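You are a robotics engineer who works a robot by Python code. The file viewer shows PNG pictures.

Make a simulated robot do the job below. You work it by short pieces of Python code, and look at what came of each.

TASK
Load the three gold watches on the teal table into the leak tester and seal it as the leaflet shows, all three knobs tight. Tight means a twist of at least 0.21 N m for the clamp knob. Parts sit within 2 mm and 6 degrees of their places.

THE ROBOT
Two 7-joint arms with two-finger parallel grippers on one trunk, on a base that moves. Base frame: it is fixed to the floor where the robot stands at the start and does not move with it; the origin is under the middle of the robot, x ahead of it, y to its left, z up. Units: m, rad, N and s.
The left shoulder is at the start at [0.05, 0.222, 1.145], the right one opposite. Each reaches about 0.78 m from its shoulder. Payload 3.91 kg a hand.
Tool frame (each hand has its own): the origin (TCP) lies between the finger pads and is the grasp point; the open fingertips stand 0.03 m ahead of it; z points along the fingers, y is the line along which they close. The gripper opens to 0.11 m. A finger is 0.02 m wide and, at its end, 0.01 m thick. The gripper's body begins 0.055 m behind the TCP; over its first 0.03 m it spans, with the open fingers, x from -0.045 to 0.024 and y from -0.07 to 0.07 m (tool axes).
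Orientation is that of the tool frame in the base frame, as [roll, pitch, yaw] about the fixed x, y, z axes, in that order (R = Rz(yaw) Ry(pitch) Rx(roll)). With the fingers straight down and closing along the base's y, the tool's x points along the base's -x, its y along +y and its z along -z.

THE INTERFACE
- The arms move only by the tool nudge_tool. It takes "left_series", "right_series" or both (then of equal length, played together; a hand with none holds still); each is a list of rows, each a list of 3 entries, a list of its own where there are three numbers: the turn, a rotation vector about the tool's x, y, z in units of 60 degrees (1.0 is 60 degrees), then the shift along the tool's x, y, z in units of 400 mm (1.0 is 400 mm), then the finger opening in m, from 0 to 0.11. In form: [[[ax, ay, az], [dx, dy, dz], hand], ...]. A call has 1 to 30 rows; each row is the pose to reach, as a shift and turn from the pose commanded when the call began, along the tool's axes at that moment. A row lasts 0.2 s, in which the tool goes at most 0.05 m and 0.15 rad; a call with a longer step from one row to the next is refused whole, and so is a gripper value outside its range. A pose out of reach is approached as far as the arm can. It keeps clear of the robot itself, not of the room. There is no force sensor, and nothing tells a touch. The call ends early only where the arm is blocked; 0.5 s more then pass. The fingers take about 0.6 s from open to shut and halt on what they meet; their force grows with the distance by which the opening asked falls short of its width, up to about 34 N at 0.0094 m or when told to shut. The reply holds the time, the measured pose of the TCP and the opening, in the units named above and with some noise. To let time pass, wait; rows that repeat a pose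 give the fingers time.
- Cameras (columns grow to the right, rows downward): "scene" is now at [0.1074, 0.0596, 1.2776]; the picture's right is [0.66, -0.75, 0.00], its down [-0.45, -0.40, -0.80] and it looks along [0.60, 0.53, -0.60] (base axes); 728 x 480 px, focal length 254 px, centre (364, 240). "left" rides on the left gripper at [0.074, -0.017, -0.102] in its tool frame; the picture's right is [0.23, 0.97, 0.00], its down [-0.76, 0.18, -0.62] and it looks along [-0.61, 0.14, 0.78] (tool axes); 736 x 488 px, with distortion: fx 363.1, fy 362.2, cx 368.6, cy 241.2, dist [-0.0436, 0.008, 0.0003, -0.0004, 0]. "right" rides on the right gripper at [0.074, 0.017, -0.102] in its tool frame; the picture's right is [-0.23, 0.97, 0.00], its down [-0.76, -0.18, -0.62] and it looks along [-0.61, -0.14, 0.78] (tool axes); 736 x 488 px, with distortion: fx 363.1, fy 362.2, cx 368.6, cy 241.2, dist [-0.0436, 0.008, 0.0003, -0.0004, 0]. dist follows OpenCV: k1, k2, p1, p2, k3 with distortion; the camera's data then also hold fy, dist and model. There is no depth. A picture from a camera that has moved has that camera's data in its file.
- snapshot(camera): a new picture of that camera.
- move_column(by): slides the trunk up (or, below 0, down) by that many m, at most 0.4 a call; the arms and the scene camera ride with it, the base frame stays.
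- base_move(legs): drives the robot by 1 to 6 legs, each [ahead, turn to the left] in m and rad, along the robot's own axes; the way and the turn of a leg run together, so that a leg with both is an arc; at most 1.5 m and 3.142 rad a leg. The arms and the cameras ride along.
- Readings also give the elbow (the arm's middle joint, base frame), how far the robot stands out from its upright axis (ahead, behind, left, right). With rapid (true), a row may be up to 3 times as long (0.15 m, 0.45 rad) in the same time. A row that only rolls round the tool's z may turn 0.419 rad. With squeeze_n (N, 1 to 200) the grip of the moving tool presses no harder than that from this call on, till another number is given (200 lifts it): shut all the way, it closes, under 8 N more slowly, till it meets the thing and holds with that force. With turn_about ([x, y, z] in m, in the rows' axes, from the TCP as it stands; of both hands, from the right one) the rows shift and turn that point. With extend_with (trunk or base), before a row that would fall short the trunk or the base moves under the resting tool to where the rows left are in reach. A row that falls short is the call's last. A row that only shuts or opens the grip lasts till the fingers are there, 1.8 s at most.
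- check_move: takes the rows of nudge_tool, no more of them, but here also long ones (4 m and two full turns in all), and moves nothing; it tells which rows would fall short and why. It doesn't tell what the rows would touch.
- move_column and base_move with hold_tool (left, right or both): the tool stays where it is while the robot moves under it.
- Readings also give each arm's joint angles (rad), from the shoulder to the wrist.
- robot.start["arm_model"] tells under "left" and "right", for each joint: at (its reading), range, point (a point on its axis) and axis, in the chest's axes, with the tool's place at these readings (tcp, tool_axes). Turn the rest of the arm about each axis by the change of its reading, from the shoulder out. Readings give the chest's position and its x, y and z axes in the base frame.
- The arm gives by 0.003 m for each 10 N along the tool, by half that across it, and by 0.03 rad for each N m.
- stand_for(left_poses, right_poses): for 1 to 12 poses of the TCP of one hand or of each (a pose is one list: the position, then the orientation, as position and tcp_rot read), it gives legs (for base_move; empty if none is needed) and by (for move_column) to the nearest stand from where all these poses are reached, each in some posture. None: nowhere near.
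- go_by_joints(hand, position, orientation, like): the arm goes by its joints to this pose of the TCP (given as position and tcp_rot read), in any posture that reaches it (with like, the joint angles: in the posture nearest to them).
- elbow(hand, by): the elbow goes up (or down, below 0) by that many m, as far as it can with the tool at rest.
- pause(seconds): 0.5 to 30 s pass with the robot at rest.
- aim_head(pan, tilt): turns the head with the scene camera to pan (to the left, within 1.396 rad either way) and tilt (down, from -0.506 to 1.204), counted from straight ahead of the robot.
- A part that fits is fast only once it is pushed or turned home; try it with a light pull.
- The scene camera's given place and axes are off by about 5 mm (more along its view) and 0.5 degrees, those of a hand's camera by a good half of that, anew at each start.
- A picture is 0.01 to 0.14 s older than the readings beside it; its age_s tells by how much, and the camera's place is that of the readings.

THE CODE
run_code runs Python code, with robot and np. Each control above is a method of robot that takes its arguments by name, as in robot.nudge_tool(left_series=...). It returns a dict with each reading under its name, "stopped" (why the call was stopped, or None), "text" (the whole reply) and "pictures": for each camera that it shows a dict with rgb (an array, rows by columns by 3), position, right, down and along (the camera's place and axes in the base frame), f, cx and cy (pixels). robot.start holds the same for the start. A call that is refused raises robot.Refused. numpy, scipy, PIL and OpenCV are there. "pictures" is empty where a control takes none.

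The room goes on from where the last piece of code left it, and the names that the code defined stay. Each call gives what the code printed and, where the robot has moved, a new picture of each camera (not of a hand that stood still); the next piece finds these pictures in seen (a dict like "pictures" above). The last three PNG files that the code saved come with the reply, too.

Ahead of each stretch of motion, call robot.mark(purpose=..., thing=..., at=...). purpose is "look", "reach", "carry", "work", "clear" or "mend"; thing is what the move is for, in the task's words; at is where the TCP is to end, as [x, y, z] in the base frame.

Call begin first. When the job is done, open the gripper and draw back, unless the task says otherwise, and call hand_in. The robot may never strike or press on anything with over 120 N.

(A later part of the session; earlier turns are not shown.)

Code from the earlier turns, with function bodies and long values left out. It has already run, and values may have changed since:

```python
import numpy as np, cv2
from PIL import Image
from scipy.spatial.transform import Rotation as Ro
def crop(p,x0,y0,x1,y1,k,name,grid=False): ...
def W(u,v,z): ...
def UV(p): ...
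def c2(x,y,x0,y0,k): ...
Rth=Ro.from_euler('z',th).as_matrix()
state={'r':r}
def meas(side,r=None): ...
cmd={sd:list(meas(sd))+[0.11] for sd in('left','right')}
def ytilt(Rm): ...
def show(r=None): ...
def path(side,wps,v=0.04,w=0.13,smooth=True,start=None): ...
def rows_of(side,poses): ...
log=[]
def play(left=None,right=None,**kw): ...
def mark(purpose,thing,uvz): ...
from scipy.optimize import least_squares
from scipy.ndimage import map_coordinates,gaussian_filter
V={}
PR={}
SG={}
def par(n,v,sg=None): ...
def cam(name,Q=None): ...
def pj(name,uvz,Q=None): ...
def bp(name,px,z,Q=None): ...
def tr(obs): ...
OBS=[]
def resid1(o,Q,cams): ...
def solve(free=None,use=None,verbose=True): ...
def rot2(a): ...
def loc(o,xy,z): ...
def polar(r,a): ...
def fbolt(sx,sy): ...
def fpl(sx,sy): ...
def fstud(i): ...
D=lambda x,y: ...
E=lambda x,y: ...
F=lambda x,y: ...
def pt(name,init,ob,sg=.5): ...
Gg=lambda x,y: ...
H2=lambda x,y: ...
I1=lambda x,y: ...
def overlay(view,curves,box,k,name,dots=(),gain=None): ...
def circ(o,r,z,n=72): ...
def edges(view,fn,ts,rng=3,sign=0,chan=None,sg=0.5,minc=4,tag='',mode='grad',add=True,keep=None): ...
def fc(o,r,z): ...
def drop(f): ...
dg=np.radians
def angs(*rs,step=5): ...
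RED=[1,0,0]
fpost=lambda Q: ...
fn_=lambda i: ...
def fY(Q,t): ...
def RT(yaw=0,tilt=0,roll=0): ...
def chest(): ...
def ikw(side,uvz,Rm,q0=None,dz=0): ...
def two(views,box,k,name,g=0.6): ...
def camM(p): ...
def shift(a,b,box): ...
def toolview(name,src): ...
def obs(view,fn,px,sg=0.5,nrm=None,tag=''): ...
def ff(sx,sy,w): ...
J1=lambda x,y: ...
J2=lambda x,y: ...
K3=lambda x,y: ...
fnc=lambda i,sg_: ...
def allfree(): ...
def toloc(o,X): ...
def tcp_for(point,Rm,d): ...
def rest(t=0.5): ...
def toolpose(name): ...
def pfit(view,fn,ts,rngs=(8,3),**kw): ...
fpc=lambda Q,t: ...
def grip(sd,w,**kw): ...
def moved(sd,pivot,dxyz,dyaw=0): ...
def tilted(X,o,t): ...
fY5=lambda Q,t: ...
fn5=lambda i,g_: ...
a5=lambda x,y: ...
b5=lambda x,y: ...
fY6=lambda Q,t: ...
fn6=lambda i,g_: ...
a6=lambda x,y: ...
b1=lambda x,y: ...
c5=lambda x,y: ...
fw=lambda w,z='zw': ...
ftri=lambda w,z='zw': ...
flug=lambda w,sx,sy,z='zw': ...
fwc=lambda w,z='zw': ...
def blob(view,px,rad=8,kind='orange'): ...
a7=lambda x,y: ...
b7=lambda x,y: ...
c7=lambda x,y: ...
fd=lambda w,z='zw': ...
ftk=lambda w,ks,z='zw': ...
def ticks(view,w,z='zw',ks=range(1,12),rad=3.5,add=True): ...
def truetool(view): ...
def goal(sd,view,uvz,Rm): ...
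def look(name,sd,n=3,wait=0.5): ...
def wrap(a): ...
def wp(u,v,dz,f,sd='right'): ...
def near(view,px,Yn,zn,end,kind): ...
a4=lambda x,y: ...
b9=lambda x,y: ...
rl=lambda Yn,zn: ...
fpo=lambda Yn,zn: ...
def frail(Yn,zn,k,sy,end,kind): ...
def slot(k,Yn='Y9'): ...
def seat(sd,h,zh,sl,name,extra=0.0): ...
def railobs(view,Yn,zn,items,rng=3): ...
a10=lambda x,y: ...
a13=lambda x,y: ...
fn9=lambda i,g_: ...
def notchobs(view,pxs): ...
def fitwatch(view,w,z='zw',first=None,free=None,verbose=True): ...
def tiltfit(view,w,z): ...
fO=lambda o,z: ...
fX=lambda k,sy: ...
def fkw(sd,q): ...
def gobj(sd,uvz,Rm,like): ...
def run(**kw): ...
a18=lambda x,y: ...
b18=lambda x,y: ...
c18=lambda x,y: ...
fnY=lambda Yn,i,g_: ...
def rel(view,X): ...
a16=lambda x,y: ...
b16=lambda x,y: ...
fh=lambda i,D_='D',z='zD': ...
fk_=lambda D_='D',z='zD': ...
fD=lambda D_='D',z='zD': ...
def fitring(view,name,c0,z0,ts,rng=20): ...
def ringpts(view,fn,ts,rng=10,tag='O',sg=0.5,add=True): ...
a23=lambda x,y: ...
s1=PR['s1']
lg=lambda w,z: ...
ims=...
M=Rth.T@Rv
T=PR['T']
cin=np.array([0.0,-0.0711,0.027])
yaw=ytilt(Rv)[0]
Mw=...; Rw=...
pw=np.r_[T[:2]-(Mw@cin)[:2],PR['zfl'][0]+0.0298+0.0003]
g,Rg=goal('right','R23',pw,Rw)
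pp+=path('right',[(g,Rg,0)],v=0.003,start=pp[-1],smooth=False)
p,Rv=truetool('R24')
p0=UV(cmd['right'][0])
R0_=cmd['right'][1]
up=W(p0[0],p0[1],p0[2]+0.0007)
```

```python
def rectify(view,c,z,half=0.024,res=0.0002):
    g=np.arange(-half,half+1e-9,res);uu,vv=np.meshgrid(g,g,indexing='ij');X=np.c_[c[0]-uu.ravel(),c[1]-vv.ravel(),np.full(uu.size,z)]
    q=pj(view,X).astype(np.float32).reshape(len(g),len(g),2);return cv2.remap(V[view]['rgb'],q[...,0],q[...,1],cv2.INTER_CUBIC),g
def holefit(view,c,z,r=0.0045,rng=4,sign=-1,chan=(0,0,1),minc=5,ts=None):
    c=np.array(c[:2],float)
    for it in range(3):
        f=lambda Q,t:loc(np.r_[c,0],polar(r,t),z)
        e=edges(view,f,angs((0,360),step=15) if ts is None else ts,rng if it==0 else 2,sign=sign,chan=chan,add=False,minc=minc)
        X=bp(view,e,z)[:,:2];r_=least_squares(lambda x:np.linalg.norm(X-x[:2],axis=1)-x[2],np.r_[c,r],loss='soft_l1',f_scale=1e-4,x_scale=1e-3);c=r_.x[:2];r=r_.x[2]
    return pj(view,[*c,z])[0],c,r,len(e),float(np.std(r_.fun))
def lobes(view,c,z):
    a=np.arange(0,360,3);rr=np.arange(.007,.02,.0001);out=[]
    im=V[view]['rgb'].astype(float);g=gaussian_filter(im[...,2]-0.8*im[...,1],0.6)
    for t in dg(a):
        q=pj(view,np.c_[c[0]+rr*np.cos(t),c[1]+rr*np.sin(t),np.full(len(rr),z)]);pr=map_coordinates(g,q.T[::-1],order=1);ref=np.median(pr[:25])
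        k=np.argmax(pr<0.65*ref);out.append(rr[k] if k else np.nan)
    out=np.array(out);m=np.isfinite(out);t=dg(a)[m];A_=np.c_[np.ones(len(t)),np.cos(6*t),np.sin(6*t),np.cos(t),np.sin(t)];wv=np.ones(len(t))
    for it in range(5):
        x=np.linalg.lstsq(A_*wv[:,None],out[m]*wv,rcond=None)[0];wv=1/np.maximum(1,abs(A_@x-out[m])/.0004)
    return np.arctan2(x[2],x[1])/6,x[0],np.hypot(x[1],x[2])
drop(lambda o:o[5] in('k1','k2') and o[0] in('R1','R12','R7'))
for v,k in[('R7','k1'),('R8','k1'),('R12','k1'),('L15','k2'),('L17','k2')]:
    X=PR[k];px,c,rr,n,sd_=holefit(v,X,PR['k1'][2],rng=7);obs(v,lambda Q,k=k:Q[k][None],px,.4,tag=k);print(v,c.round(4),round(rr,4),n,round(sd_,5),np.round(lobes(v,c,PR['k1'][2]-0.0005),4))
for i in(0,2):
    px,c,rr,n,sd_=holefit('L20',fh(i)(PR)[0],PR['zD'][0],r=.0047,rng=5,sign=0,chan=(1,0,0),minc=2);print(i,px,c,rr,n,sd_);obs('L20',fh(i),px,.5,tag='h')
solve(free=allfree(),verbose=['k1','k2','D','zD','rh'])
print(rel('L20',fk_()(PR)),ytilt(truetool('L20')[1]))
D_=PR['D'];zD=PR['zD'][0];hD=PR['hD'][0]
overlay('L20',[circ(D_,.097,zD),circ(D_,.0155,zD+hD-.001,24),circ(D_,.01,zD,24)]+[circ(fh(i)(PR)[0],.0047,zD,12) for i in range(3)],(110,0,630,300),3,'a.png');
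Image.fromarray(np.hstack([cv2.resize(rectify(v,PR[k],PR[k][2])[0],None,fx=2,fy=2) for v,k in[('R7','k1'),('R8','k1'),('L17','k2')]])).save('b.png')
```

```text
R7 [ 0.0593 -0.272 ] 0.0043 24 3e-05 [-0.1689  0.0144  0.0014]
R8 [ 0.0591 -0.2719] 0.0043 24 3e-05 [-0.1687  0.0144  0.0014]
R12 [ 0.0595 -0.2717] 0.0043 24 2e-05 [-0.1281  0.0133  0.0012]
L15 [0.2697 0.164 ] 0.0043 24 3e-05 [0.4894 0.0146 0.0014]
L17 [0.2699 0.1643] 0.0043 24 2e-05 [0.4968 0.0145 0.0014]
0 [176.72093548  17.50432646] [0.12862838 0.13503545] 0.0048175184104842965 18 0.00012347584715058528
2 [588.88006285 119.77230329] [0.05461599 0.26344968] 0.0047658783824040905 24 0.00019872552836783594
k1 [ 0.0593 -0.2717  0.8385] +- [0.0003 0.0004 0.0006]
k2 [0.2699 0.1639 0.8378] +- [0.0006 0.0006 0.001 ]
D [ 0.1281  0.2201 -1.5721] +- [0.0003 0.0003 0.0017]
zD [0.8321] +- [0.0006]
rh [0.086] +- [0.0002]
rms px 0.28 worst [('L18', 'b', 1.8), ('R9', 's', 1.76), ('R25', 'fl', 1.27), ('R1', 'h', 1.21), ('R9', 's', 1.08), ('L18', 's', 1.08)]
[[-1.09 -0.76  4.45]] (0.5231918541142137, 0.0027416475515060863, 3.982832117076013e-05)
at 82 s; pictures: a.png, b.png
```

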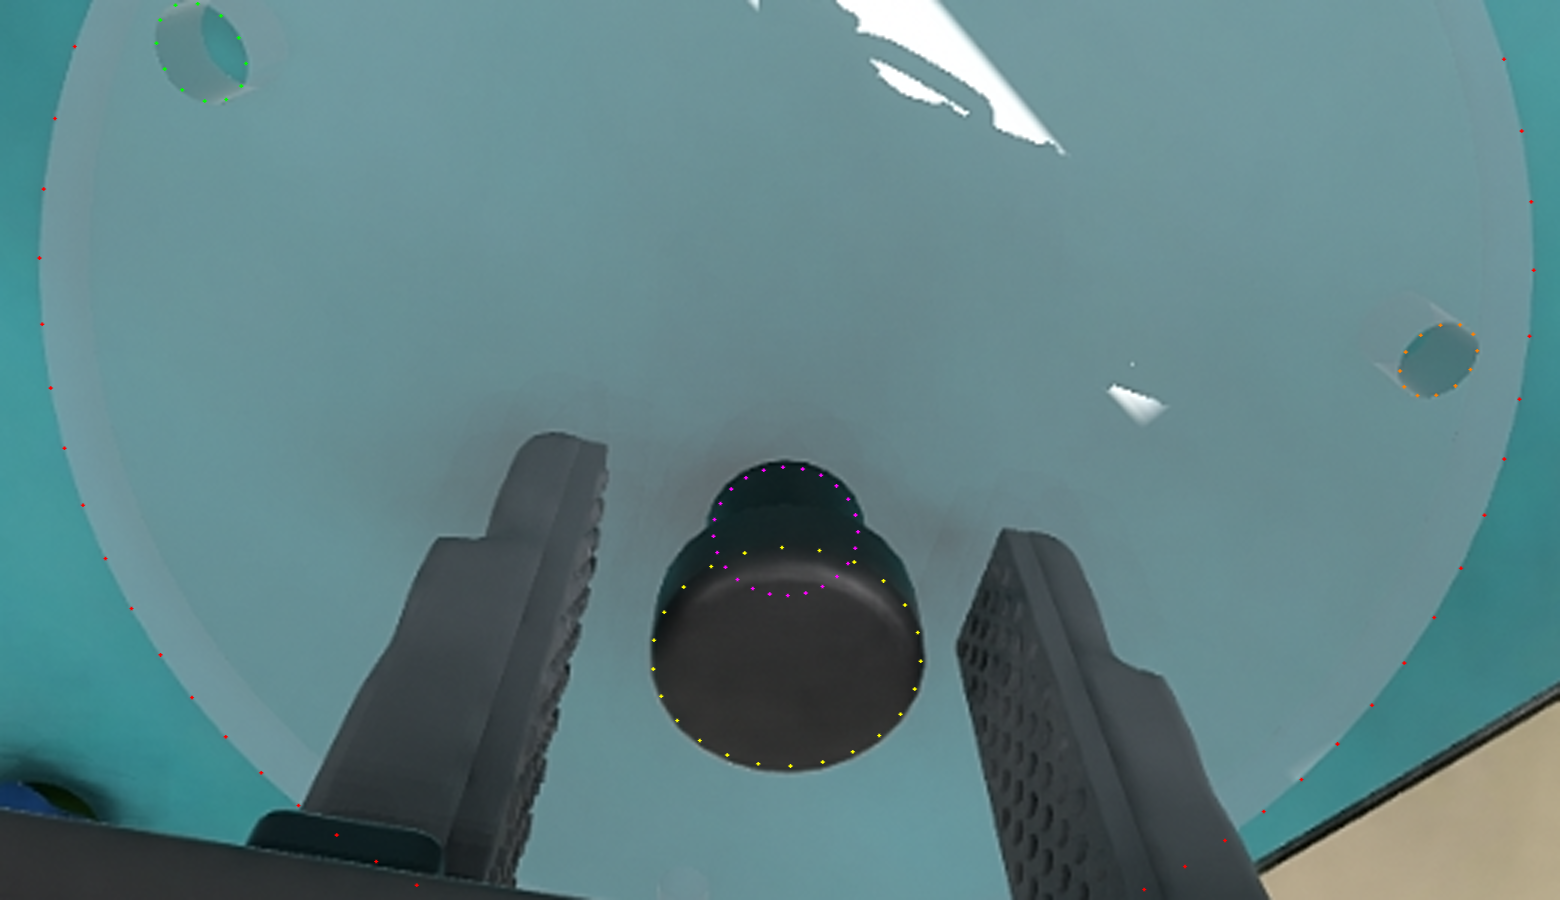

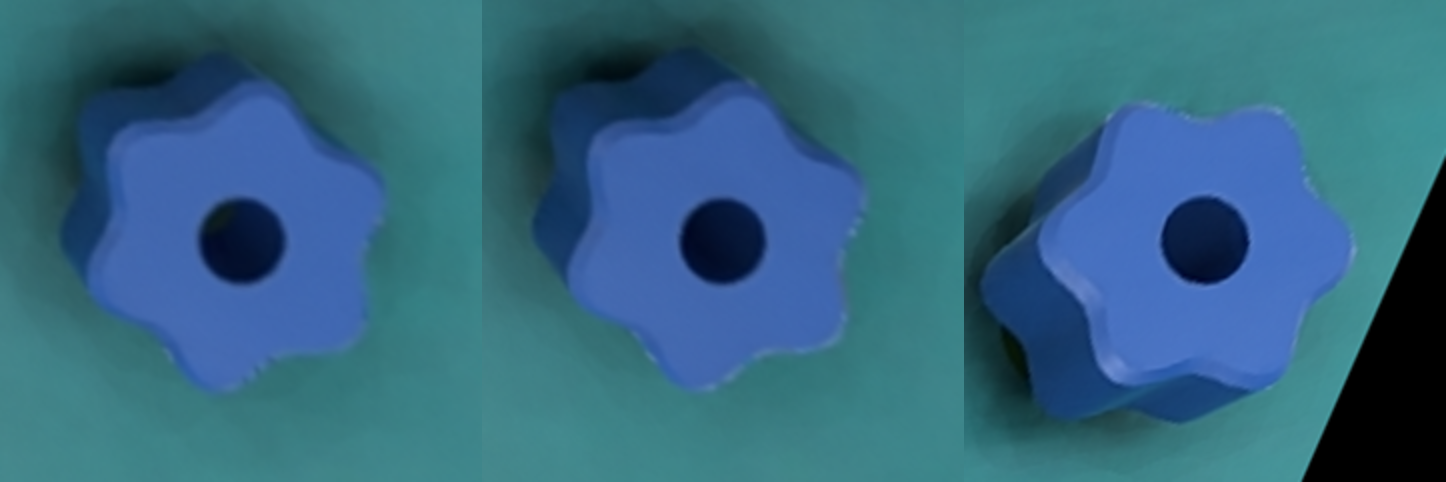

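```python
p0=UV(cmd['right'][0]);R0_=cmd['right'][1]
k1=PR['k1'];ZK=0.8384;yaw=-0.169+np.pi/3;Rg=RT(yaw,0)
g=(k1[0],k1[1],ZK-0.0115+0.0298)
pr_=path('right',[((p0[0],p0[1],p0[2]+0.025),R0_,0.014),((p0[0]-0.003,p0[1]-0.03,0.942),RT(1.18,0),0.02),((k1[0],k1[1]+0.07,0.942),RT(0.95,0),0.042),((k1[0],k1[1],0.905),Rg,0.046),((k1[0],k1[1],0.876),Rg,0.046)],v=0.035)
pr_+=path('right',[(g,Rg,0.046)],v=0.01,start=pr_[-1],smooth=False)
D_=PR['D'];p,Rv=truetool('L20');gl,Rl=goal('left','L20',(D_[0],D_[1],p[2]),Rv)
pl=[(W(*gl),Rl,0.05)]*(len(pr_)-5)+[(W(*gl),Rl,x) for x in(0.044,0.038,0.034,0.02,0.0)]
mark('reach','the lid (left hand) and the first knob (right hand)',g)
r=run(left=pl,right=pr_,squeeze_n=200);look('R26','right');show();look('L26','left',wait=0);look('S26','scene',wait=0)
```

```text
right right hand would fall short: row 5, 6, 7, 8, 9, 10, 11, 12, 13, 14 (row 5: joint 4 at its end (1 is at the shoulder); short by 0.011 m and 0.017 rad; the last pose is in reach with the trunk moved by 0.05 m; with extend_with the robot looks for a place from which the rows are in reach)
Traceback (most recent call last):
  File "code69", line 10, in <module>
    r=run(left=pl,right=pr_,squeeze_n=200);look('R26','right');show();look('L26','left',wait=0);look('S26','scene',wait=0)
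  File "code53", line 12, in run
    if not ok: raise RuntimeError('not run')
               ^^^^^^^^^^^^^^^^^^^^^^^^^^^^^
RuntimeError: not run
at 82 s; pictures: scene
```

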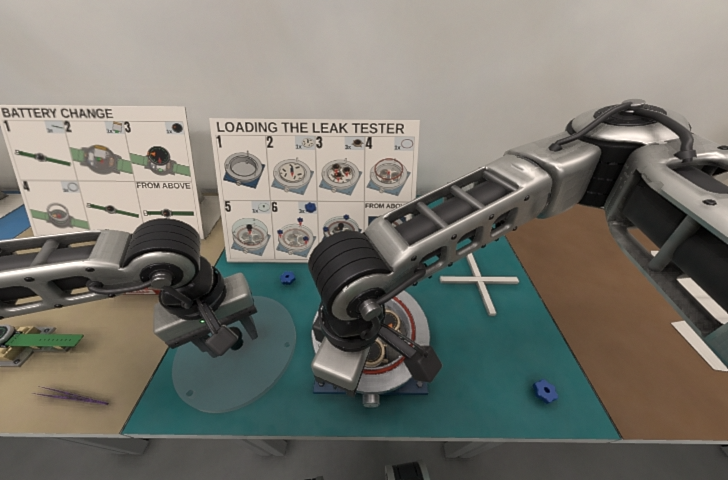

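```python
mark('reach','the lid',gl)
r=play(left=[(W(*gl),Rl,0.042),(W(*gl),Rl,0.0)],squeeze_n=200);print(r['left_gripper_width'])
def column(by,**kw):
    b={sd:meas(sd)[0] for sd in cmd};z0=state['r']['chest position'][2]
    r=robot.move_column(by=by,**kw);state['r']=r;log.append({k:v for k,v in r.items() if k!='pictures'})
    for sd in cmd:
        if kw.get('hold_tool') not in(sd,'both'): cmd[sd][0]=cmd[sd][0]+[0,0,r['chest position'][2]-z0]
    return r
if 0.027<r['left_gripper_width']<0.034:
    mark('carry','the lid',(gl[0],gl[1],gl[2]+0.088))
    r=column(0.088);look('L26','left');show();look('S26','scene',wait=0);look('R26','right',wait=0)
    print(r['trunk travel left (down, up)'])
```

```text
0.0315
left uvz [0.1299 0.2192 0.9557] yaw,tilt,roll [0.525 0.002 0.001] w 0.0315 err mm [ 0.5 -0.6 -3.8] rot [ 0.002 -0.001  0.002] q [1.389, 0.913, -1.686, 2.173, -1.813, 1.424, -1.459]
right uvz [0.0793 0.017  0.9835] yaw,tilt,roll [1.219e+00 1.000e-03 7.000e-03] w 0.0129 err mm [ 1.7 -0.7 -2.9] rot [ 0.001 -0.003  0.003] q [1.604, 0.29, -1.82, 2.183, -1.681, 1.353, -2.334]
t 85.2 stopped None chest z 1.2325
[-0.475, 0.008]
at 85 s; pictures: scene, right, left
```

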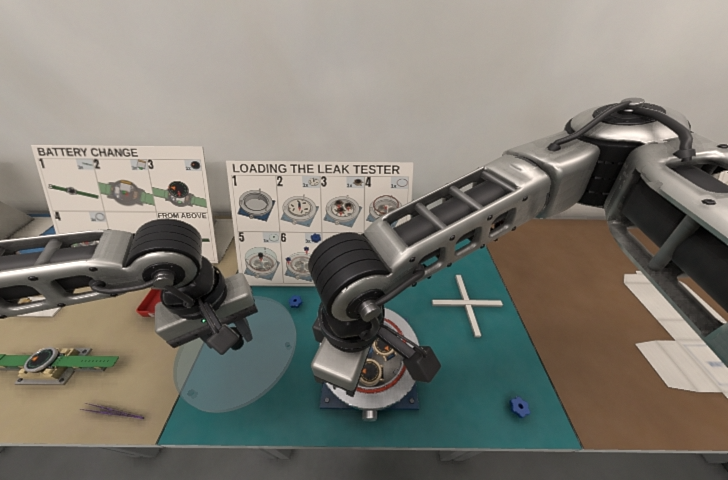

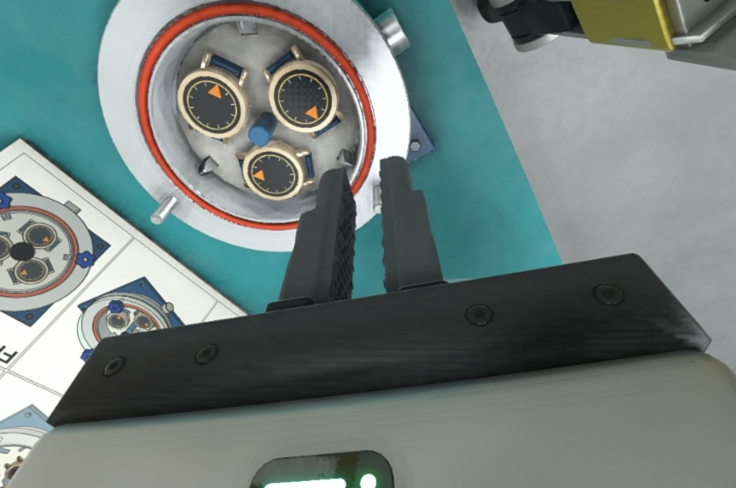

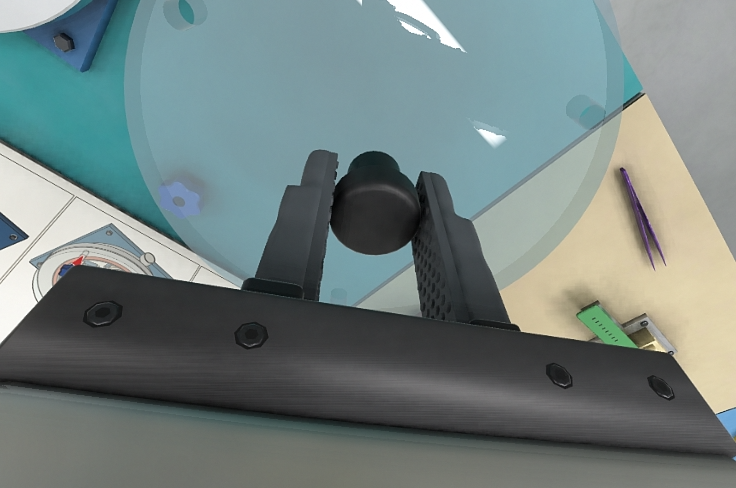

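```python
for sd in cmd: cmd[sd][0]=cmd[sd][0]-[0,0,0.0026]
p0=UV(cmd['right'][0])
pr_=path('right',[((k1[0]+0.004,k1[1]+0.09,0.965),RT(0.97,0),0.04),((k1[0],k1[1]+0.012,0.92),Rg,0.046),((k1[0],k1[1],0.895),Rg,0.046),((k1[0],k1[1],0.876),Rg,0.046)],v=0.035)
pr_+=path('right',[(g,Rg,0.046)],v=0.01,start=pr_[-1],smooth=False)
T=PR['T'];pL=UV(meas('left')[0]);piv=(pL[0],pL[1],0.92);dy=wrap(T[2]-2*np.pi/3-PR['D'][2]);print(dy)
wps=[wp(T[0]-0.002,T[1]+0.02,0.0,0.95,'left'),wp(T[0],T[1],-0.003,1,'left'),wp(T[0],T[1],-0.009,1,'left')]
pl=[tuple(cmd['left'])]*2+path('left',wps,v=0.026)
print(len(pl),len(pr_))
mark('carry','the lid',wps[-1][0])
r=run(left=pl,right=pr_);look('L27','left');show();look('R27','right',wait=0);look('S27','scene',wait=0)
crop(V['L27'],120,0,260,110,9,'a.png',10);crop(V['L27'],520,60,660,170,9,'b.png',10)
```

```text
-0.5250090336607647
12 13
left left hand would fall short: row 9, 10, 11, 12 (row 9: the arm would meet the other arm; short by 0.008 m and 0.017 rad; the last pose is in reach with the trunk moved by -0.3 m; with extend_with the robot looks for a place from which the rows are in reach)
right right hand would fall short: row 5, 6, 7, 8, 9, 10, 11 (row 5: joint 4 at its end (1 is at the shoulder); short by 0.023 m and 0.035 rad; another posture of the arm reaches the last pose; with extend_with the robot looks for a place from which the rows are in reach)
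Traceback (most recent call last):
  File "code71", line 11, in <module>
    r=run(left=pl,right=pr_);look('L27','left');show();look('R27','right',wait=0);look('S27','scene',wait=0)
  File "code53", line 12, in run
    if not ok: raise RuntimeError('not run')
               ^^^^^^^^^^^^^^^^^^^^^^^^^^^^^
RuntimeError: not run
at 85 s; pictures: scene
```

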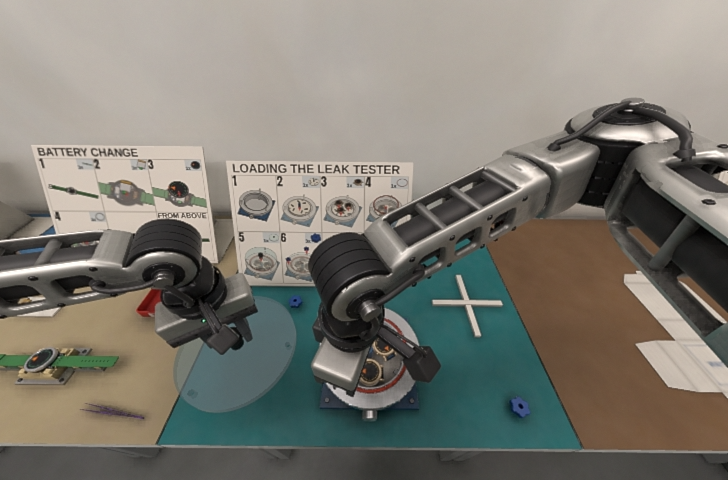

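```python
def run(**kw):
    d={k:kw[k] for k in('left','right') if kw.get(k) is not None};n=max(len(v) for v in d.values())
    ck=robot.check_move(**{k+'_series':rows_of(k,(v+[v[-1]]*(n-len(v)))[:30]) for k,v in d.items()})['text']
    if not ck.startswith('every'): print(ck);raise RuntimeError('not run')
    return play(**kw)
pr_=path('right',[((0.115,-0.11,0.955),RT(1.05,0),0.03),((0.105,-0.21,0.915),RT(0.93,0),0.044),((0.066,-0.266,0.884),Rg,0.046),((k1[0],k1[1],0.873),Rg,0.046)],v=0.035)
pr_+=path('right',[(g,Rg,0.046)],v=0.009,start=pr_[-1],smooth=False)
print(len(pl),len(pr_))
r=run(left=pl,right=pr_);look('L27','left');show();look('R27','right',wait=0);look('S27','scene',wait=0)
crop(V['L27'],120,0,260,110,9,'a.png',10);crop(V['L27'],520,60,660,170,9,'b.png',10)
```

```text
12 13
left uvz [ 0.1456 -0.0076  0.947 ] yaw,tilt,roll [-0.001 -0.002 -0.005] w 0.0315 err mm [ 0.8 -0.2 -0.9] rot [-0.005  0.002  0.001] q [1.363, 0.122, -1.681, 1.78, -1.799, 1.48, -1.592]
right uvz [ 0.0615 -0.2734  0.8581] yaw,tilt,roll [ 0.883 -0.001  0.002] w 0.0463 err mm [ 2.3 -1.6  1.4] rot [0.    0.002 0.005] q [1.403, 1.424, -2.283, 2.368, -2.295, 1.025, -2.733]
t 88.8 stopped None chest z 1.2313
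at 89 s; pictures: scene, right, left, a.png, b.png
```

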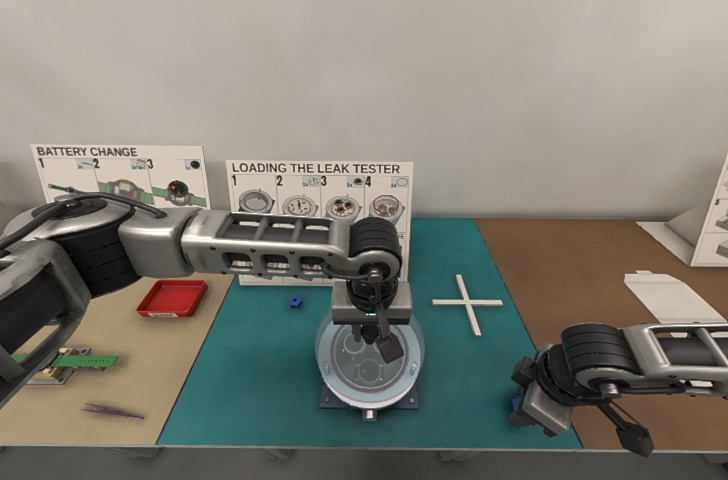

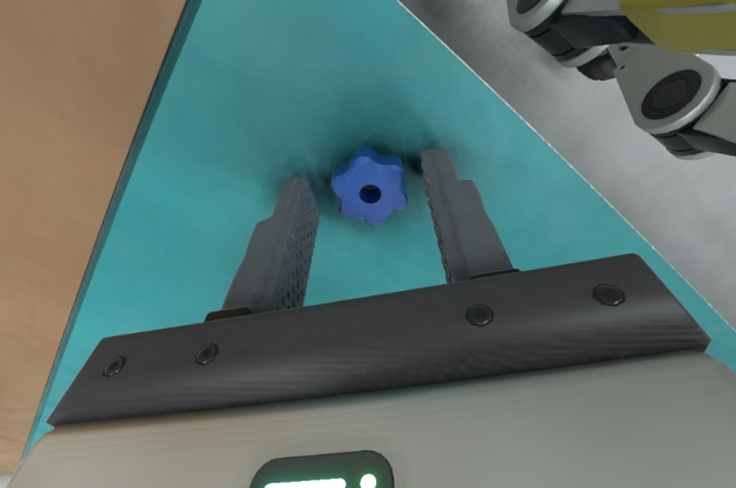

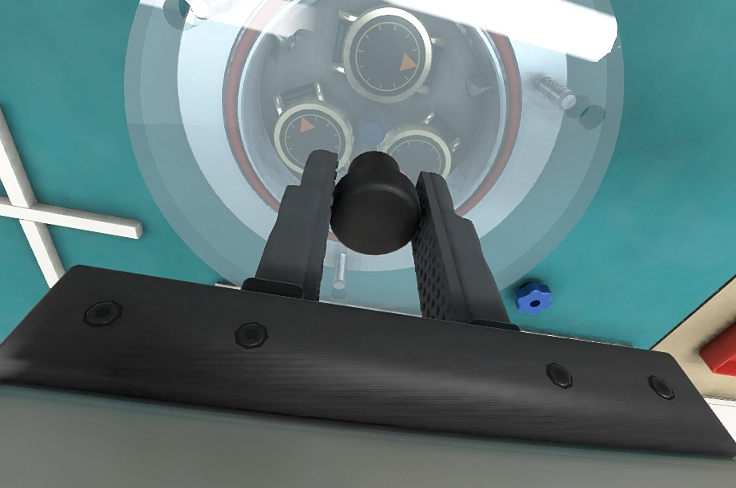

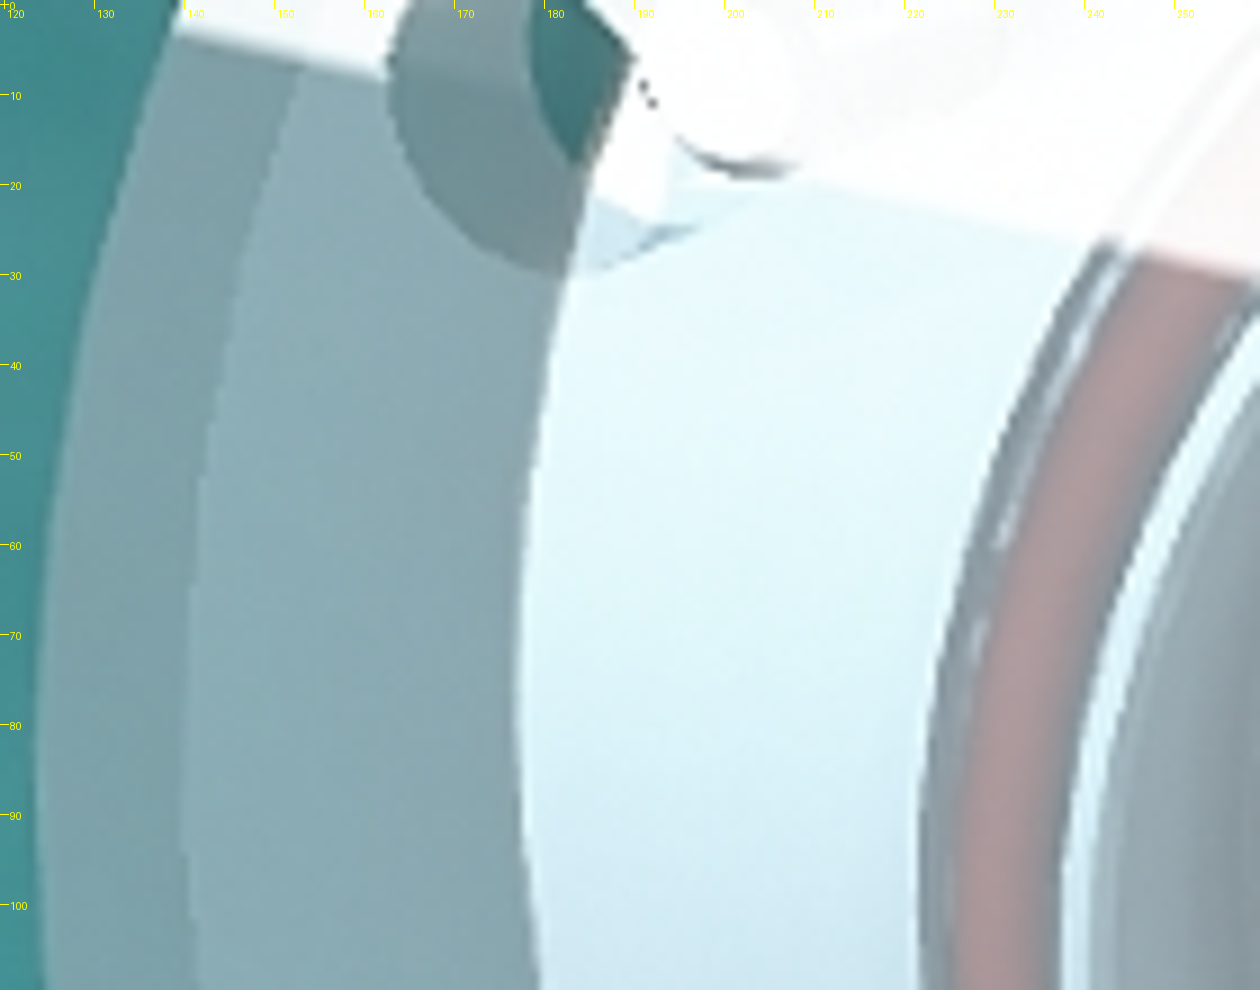

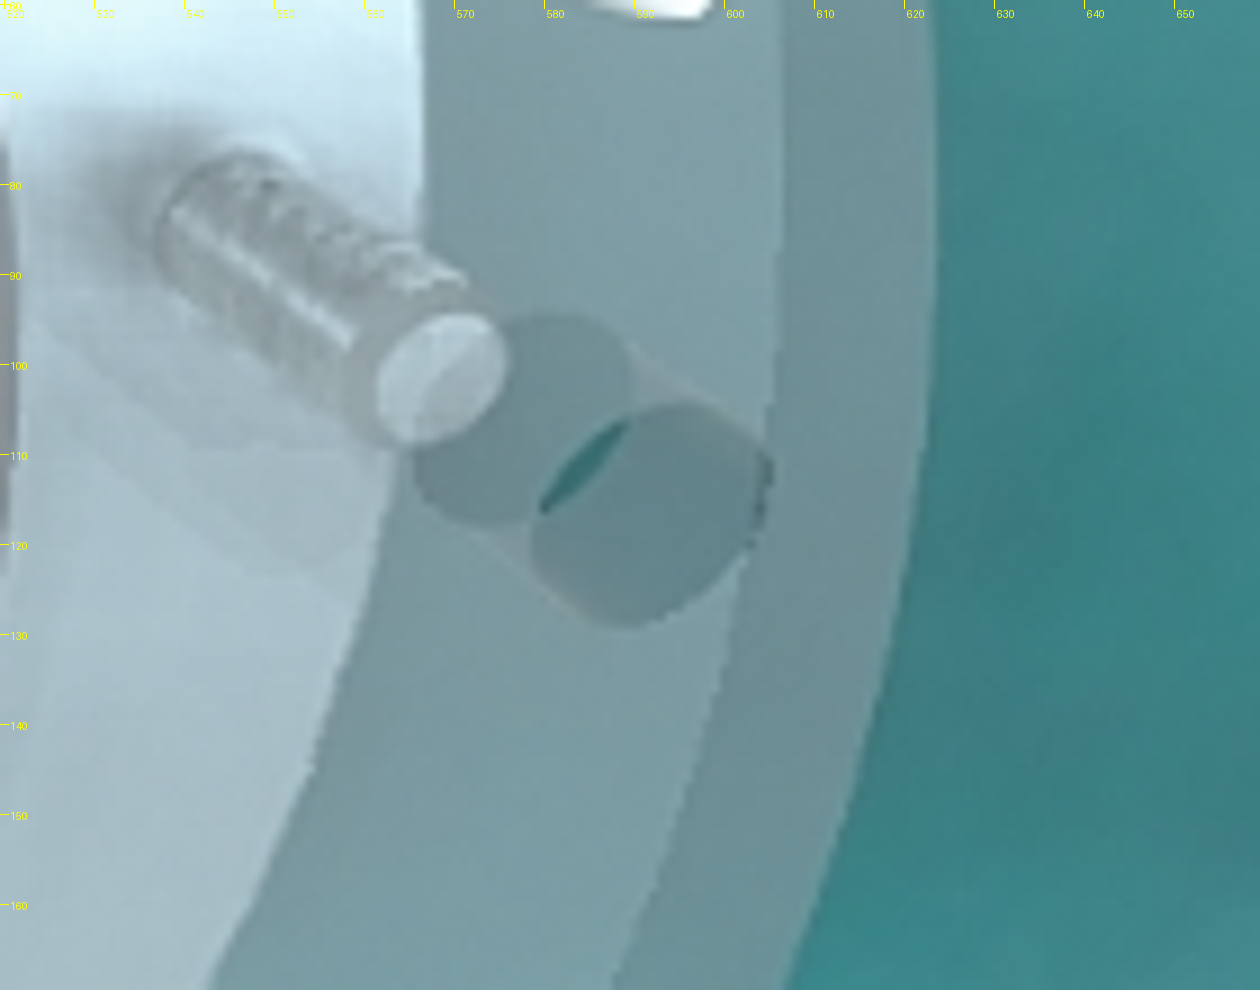

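```python
b27=lambda x,y:np.array(c2(x,y,520,60,9))
FIX=('zt','rgo','lug','rw','rpost')
def lidfit(view,name,init,z0,holes,rim,rimb=None):
    Dn,zn,tn='D'+name,'zD'+name,'tD'+name
    par(Dn,init);par(zn,z0);par(tn,[0,0],0.03)
    tl=lambda Q,X:tilted(X,Q[Dn],Q[tn])
    frim=lambda Q,t:tl(Q,fD(Dn,zn)(Q,t))
    frimb=lambda Q,t:frim(Q,t)-[0,0,Q['thD'][0]]
    fho=lambda i,bot=0:(lambda Q,t:tl(Q,loc(np.r_[fh(i,Dn,zn)(Q)[0,:2],0],polar(Q['rhole'][0],t),Q[zn][0]-bot*Q['thD'][0])))
    fr=[Dn,zn,tn]
    for it in range(3):
        drop(lambda o:o[0]==view and o[5]=='lid'+name)
        edges(view,frim,rim,[6,3,2][it],chan=RED,tag='lid'+name,sign=1)
        for i,bot,ts in holes: edges(view,fho(i,bot),ts,[4,3,2][it],chan=RED,tag='lid'+name,minc=2,sg=.7)
        solve(free=fr,verbose=False)
    return frim,frimb,fho
par('thD',0.012,0.0003);par('rhole',0.0048,0.0002)
edges('L20',fD(),angs((135,175),(-80,-20)),3,chan=RED,tag='lid',sign=1);edges('L16',fD(),angs((-110,-20),step=8),3,chan=RED,tag='lid',sign=1)
edges('L27',fc('T','rfl','zfl'),angs((35,105),(265,320)),4,chan=RED,tag='fl',sign=1)
obs('L27',fstud(1),b27(441,378),.5,tag='s')
solve(free=allfree(),verbose=['rD','D','zD','n_L27'])
T=PR['T']
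frim,frimb,fho=lidfit('L27','27',[T[0],T[1],T[2]-2*np.pi/3],0.909,[(2,0,angs((0,360),step=20)),(0,0,angs((-90,60),step=15))],angs((45,120),(250,325)))
solve(free=allfree(),verbose=['D27','zD27','tD27','T','stud','rh'])
aa=angs((0,360),step=20)
cs=[frim(PR,angs((0,360))),frimb(PR,angs((0,360))),np.vstack([fho(i)(PR,aa) for i in range(3)]),np.vstack([fho(i,1)(PR,aa) for i in range(3)]),np.vstack([circ(fstud(i)(PR)[0],.0028,PR['stud'][1],12) for i in range(3)]),circ(T,PR['rfl'][0],PR['zfl'][0])]
overlay('L27',cs,(110,0,640,320),3,'a.png');overlay('L27',cs,(310,240,370,310),12,'b.png',gain=1.5);overlay('L27',cs,(530,70,630,140),10,'c.png');
```

```text
D [ 0.128   0.2201 -1.5718] +- [0.0003 0.0003 0.0017]
zD [0.8321] +- [0.0005]
rD [0.097] +- [0.0002]
n_L27 [-0.0001 -0.0008 -0.0002  0.0006  0.0004 -0.0004] +- [0.0003 0.0003 0.0003 0.0011 0.0011 0.0012]
rms px 0.29 worst [('R9', 's', 1.84), ('L18', 'b', 1.84), ('R25', 'fl', 1.27), ('R1', 'h', 1.26), ('R9', 's', 1.17), ('L18', 's', 1.06)]
T [ 0.145  -0.008  -0.0031] +- [0.0002 0.0002 0.0012]
stud [0.0867 0.8909] +- [0.0002 0.0005]
rh [0.086] +- [0.0002]
D27 [ 0.1442 -0.0074 -2.0961] +- [0.0003 0.0003 0.0019]
zD27 [0.9116] +- [0.0006]
tD27 [-0.0033 -0.0071] +- [0.0028 0.0031]
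rms px 0.29 worst [('R9', 's', 1.84), ('L18', 'b', 1.84), ('R25', 'fl', 1.27), ('R1', 'h', 1.26), ('R9', 's', 1.17), ('L18', 's', 1.06)]
at 89 s; pictures: a.png, b.png, c.png
```

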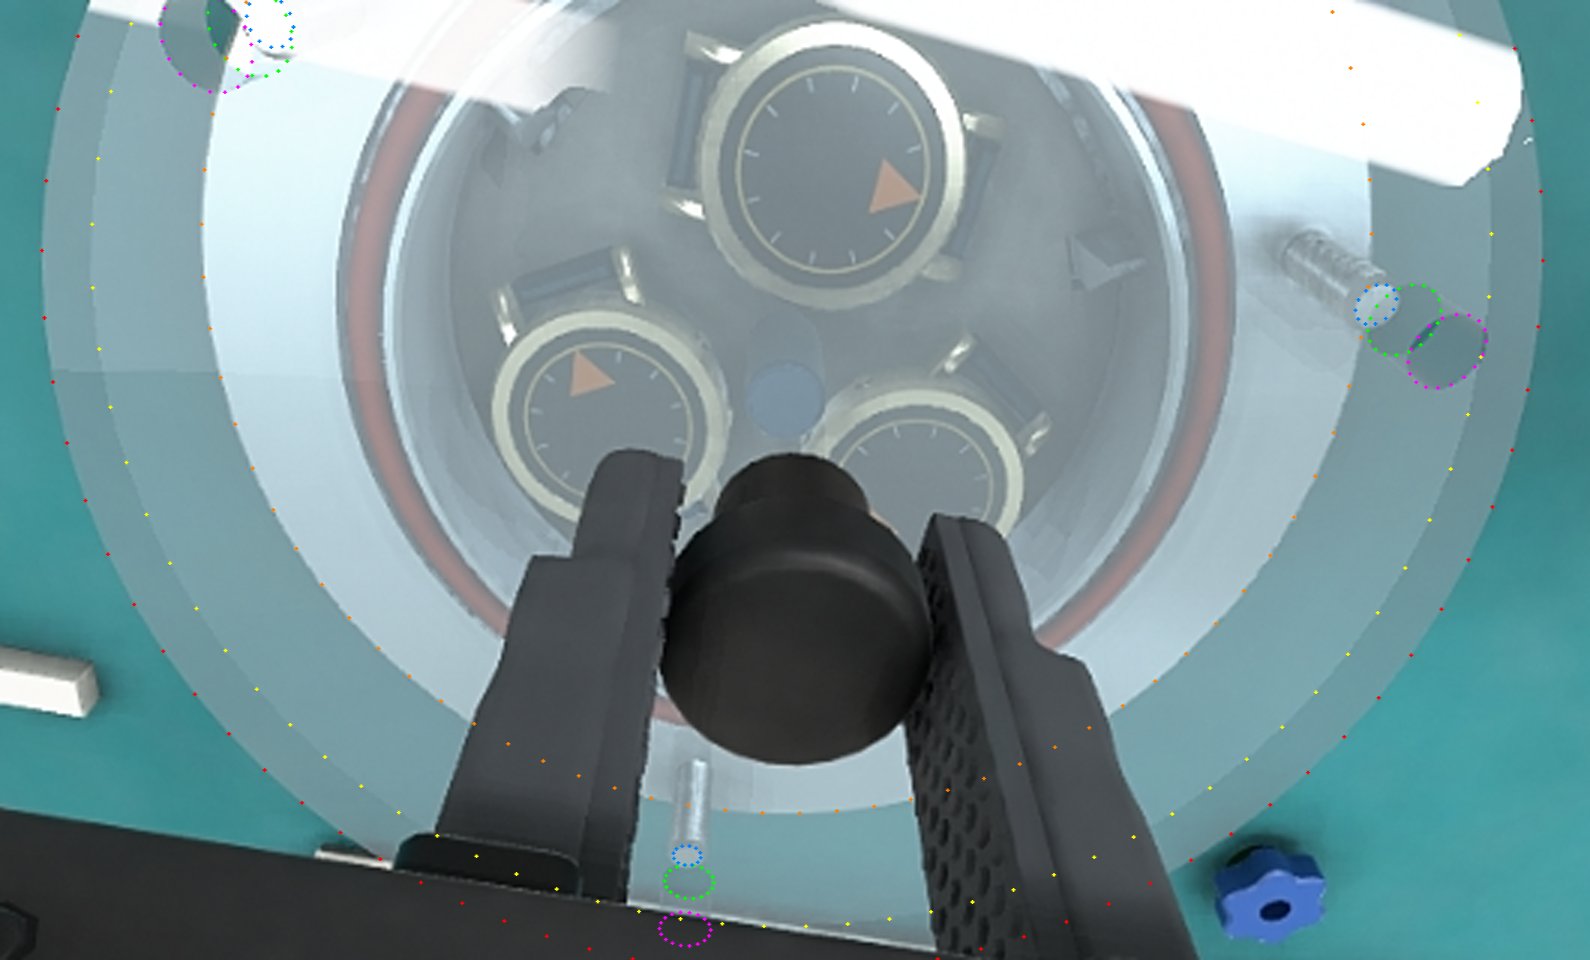

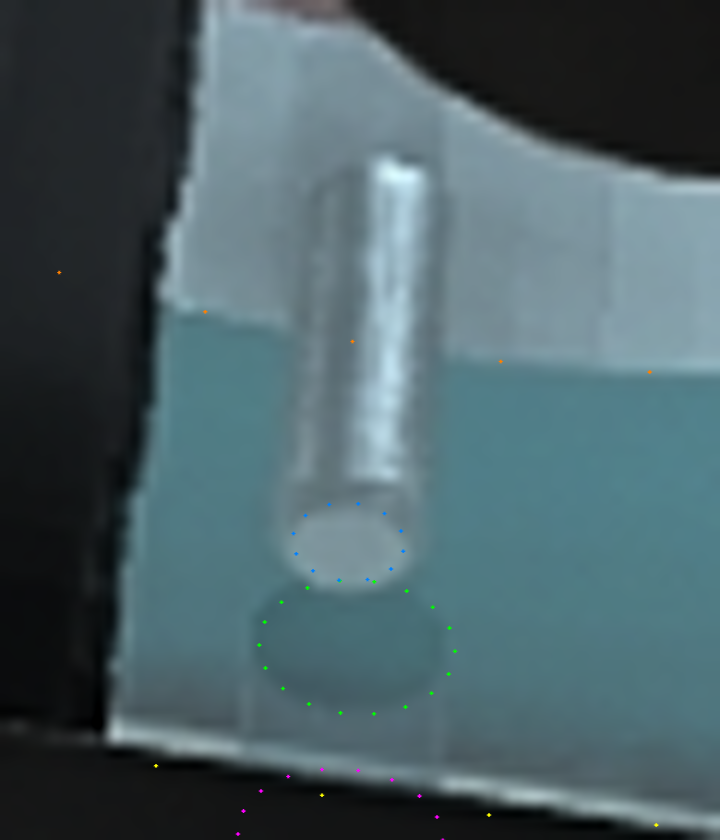

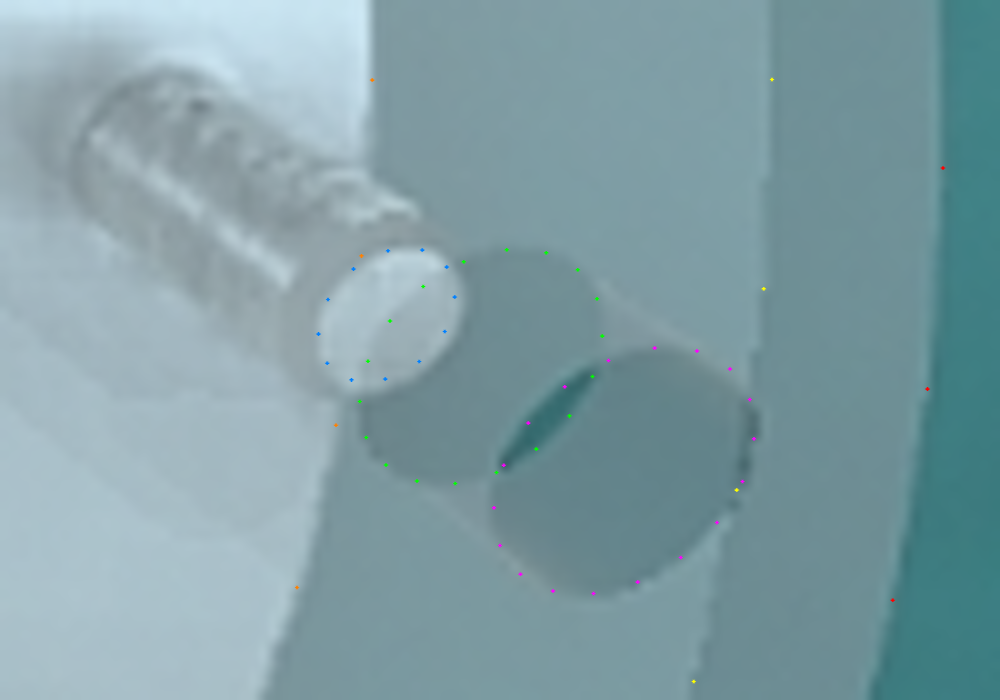

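```python
obs('L27',fstud(0),c2(348,549,310,240,12),.5,tag='s')
edges('L27',fho(1,1),angs((-110,110),step=20),2,chan=RED,tag='lid27',minc=1.5,sg=.7)
solve(free=allfree(),verbose=['D27','zD27','tD27','T'])
Dp=PR['D27'];T=PR['T'];d=T[:2]-Dp[:2];dy=wrap(T[2]-2*np.pi/3-Dp[2]);piv=(Dp[0],Dp[1],0.90);dz=(PR['zfl'][0]+0.0012+0.012)-PR['zD27'][0];print(d,dy,dz)
g1,Rl=moved('left',piv,(*d,-0.004),dy);g2,_=moved('left',piv,(*d,dz),dy)
pp=path('left',[(g1,Rl,0)],smooth=False);pp+=path('left',[((g1[0],g1[1],g1[2]-0.009),Rl,0)],v=0.003,start=pp[-1],smooth=False);pp+=path('left',[(g2,Rl,0)],v=0.005,start=pp[-1],smooth=False)
mark('carry','the lid',g2)
r=run(left=pp);look('L28','left');show()
edges('L28',fc('T','rfl','zfl'),angs((35,105),(265,320)),4,chan=RED,tag='fl',sign=1)
crop(V['L28'],110,0,640,320,3,'a.png')
```

```text
T [ 0.145 -0.008 -0.003] +- [0.0002 0.0002 0.0012]
D27 [ 0.1442 -0.0076 -2.0969] +- [0.0003 0.0003 0.0018]
zD27 [0.9116] +- [0.0006]
tD27 [-0.0039 -0.005 ] +- [0.0025 0.0028]
rms px 0.29 worst [('R9', 's', 1.91), ('L18', 'b', 1.83), ('R25', 'fl', 1.27), ('R1', 'h', 1.25), ('R9', 's', 1.2), ('L18', 's', 1.04)]
[ 0.00077098 -0.00046127] -0.0004876076714230848 -0.03307851758987024
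left uvz [ 0.1449 -0.0085  0.9183] yaw,tilt,roll [-0.001 -0.001  0.002] w 0.0315 err mm [-0.6 -0.7  3.5] rot [0.002 0.001 0.001] q [1.314, 0.112, -1.731, 1.735, -1.855, 1.433, -1.606]
right uvz [ 0.0614 -0.2734  0.8581] yaw,tilt,roll [ 0.883 -0.001  0.002] w 0.0463 err mm [ 2.1 -1.7  1.4] rot [0.    0.002 0.005] q [1.403, 1.424, -2.283, 2.367, -2.295, 1.025, -2.733]
t 91.3 stopped None chest z 1.2313
at 91 s; pictures: scene, left, a.png
```

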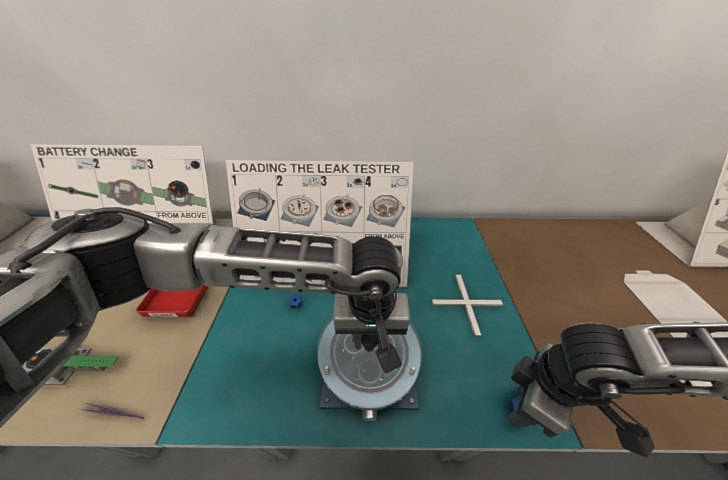

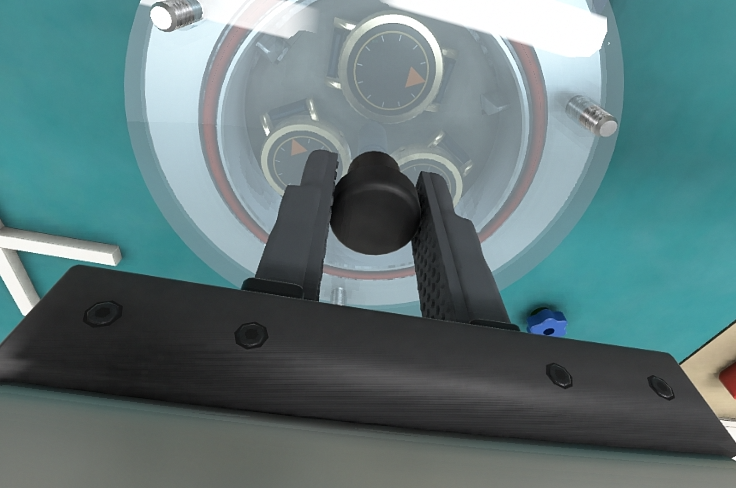

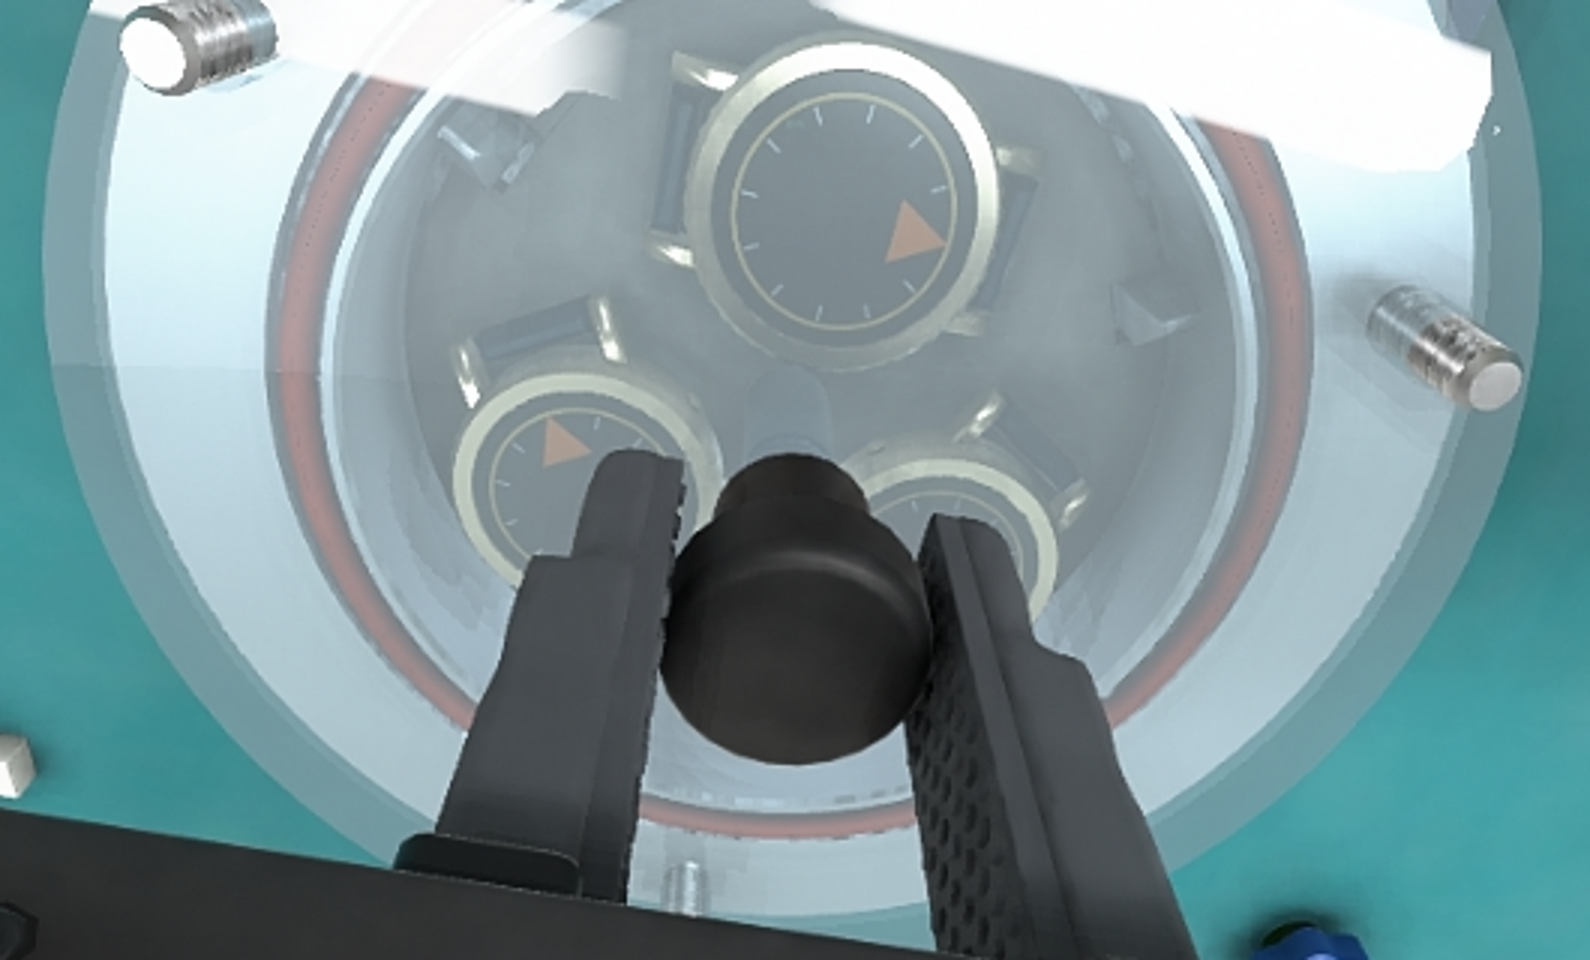

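```python
a28=lambda x,y:np.array(c2(x,y,110,0,3))
obs('L28',fstud(1),a28(1494,385),.6,tag='s');obs('L28',fstud(2),a28(152,54),.6,tag='s')
frim,frimb,fho=lidfit('L28','28',[T[0],T[1],T[2]-2*np.pi/3],0.882,[],angs((45,120),(250,325)))
SG['D28']=(PR['D28'].copy(),np.array([.01,.01,.01]))
edges('L28',frimb,angs((50,100),(265,325)),2,chan=RED,tag='lid28',sign=0,minc=2)
solve(free=allfree(),verbose=['D28','zD28','tD28','T','zfl','stud','thD'])
print('gap',PR['zD28']-PR['thD']-PR['zfl'])
# groove depth from the earlier close views
par('zgr',0.8625);par('rgi',0.0675);PR['rgo'][:]=0.0745
T=PR['T']
cs=[circ(T,.0755,PR['zfl'][0],180),circ(T,.0745,PR['zfl'][0]-.002,180),circ(T,.0745,PR['zfl'][0]-.004,180),circ(T,.067,PR['zfl'][0],180)]
overlay('R6',cs,(170,205,270,300),12,'a.png');overlay('R14',cs,(300,245,420,300),12,'b.png');overlay('L28',[frim(PR,angs((0,360),step=2)),frimb(PR,angs((0,360),step=2)),circ(T,PR['rfl'][0],PR['zfl'][0],180)],(115,100,290,280),7,'c.png');
PR.pop('zgr');PR.pop('rgi')
```

```text
T [ 0.145  -0.008  -0.0029] +- [0.0002 0.0002 0.0011]
stud [0.0868 0.891 ] +- [0.0002 0.0005]
zfl [0.8653] +- [0.0004]
thD [0.0121] +- [0.0001]
D28 [ 0.1446 -0.0078 -2.0974] +- [0.0009 0.0004 0.01  ]
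zD28 [0.8804] +- [0.0006]
tD28 [-0.0003 -0.0024] +- [0.0108 0.0047]
rms px 0.29 worst [('R9', 's', 2.0), ('L18', 'b', 1.82), ('R25', 'fl', 1.27), ('R1', 'h', 1.25), ('R9', 's', 1.24), ('R23', 's', 1.02)]
gap [0.00299437]
at 91 s; pictures: a.png, b.png, c.png
```

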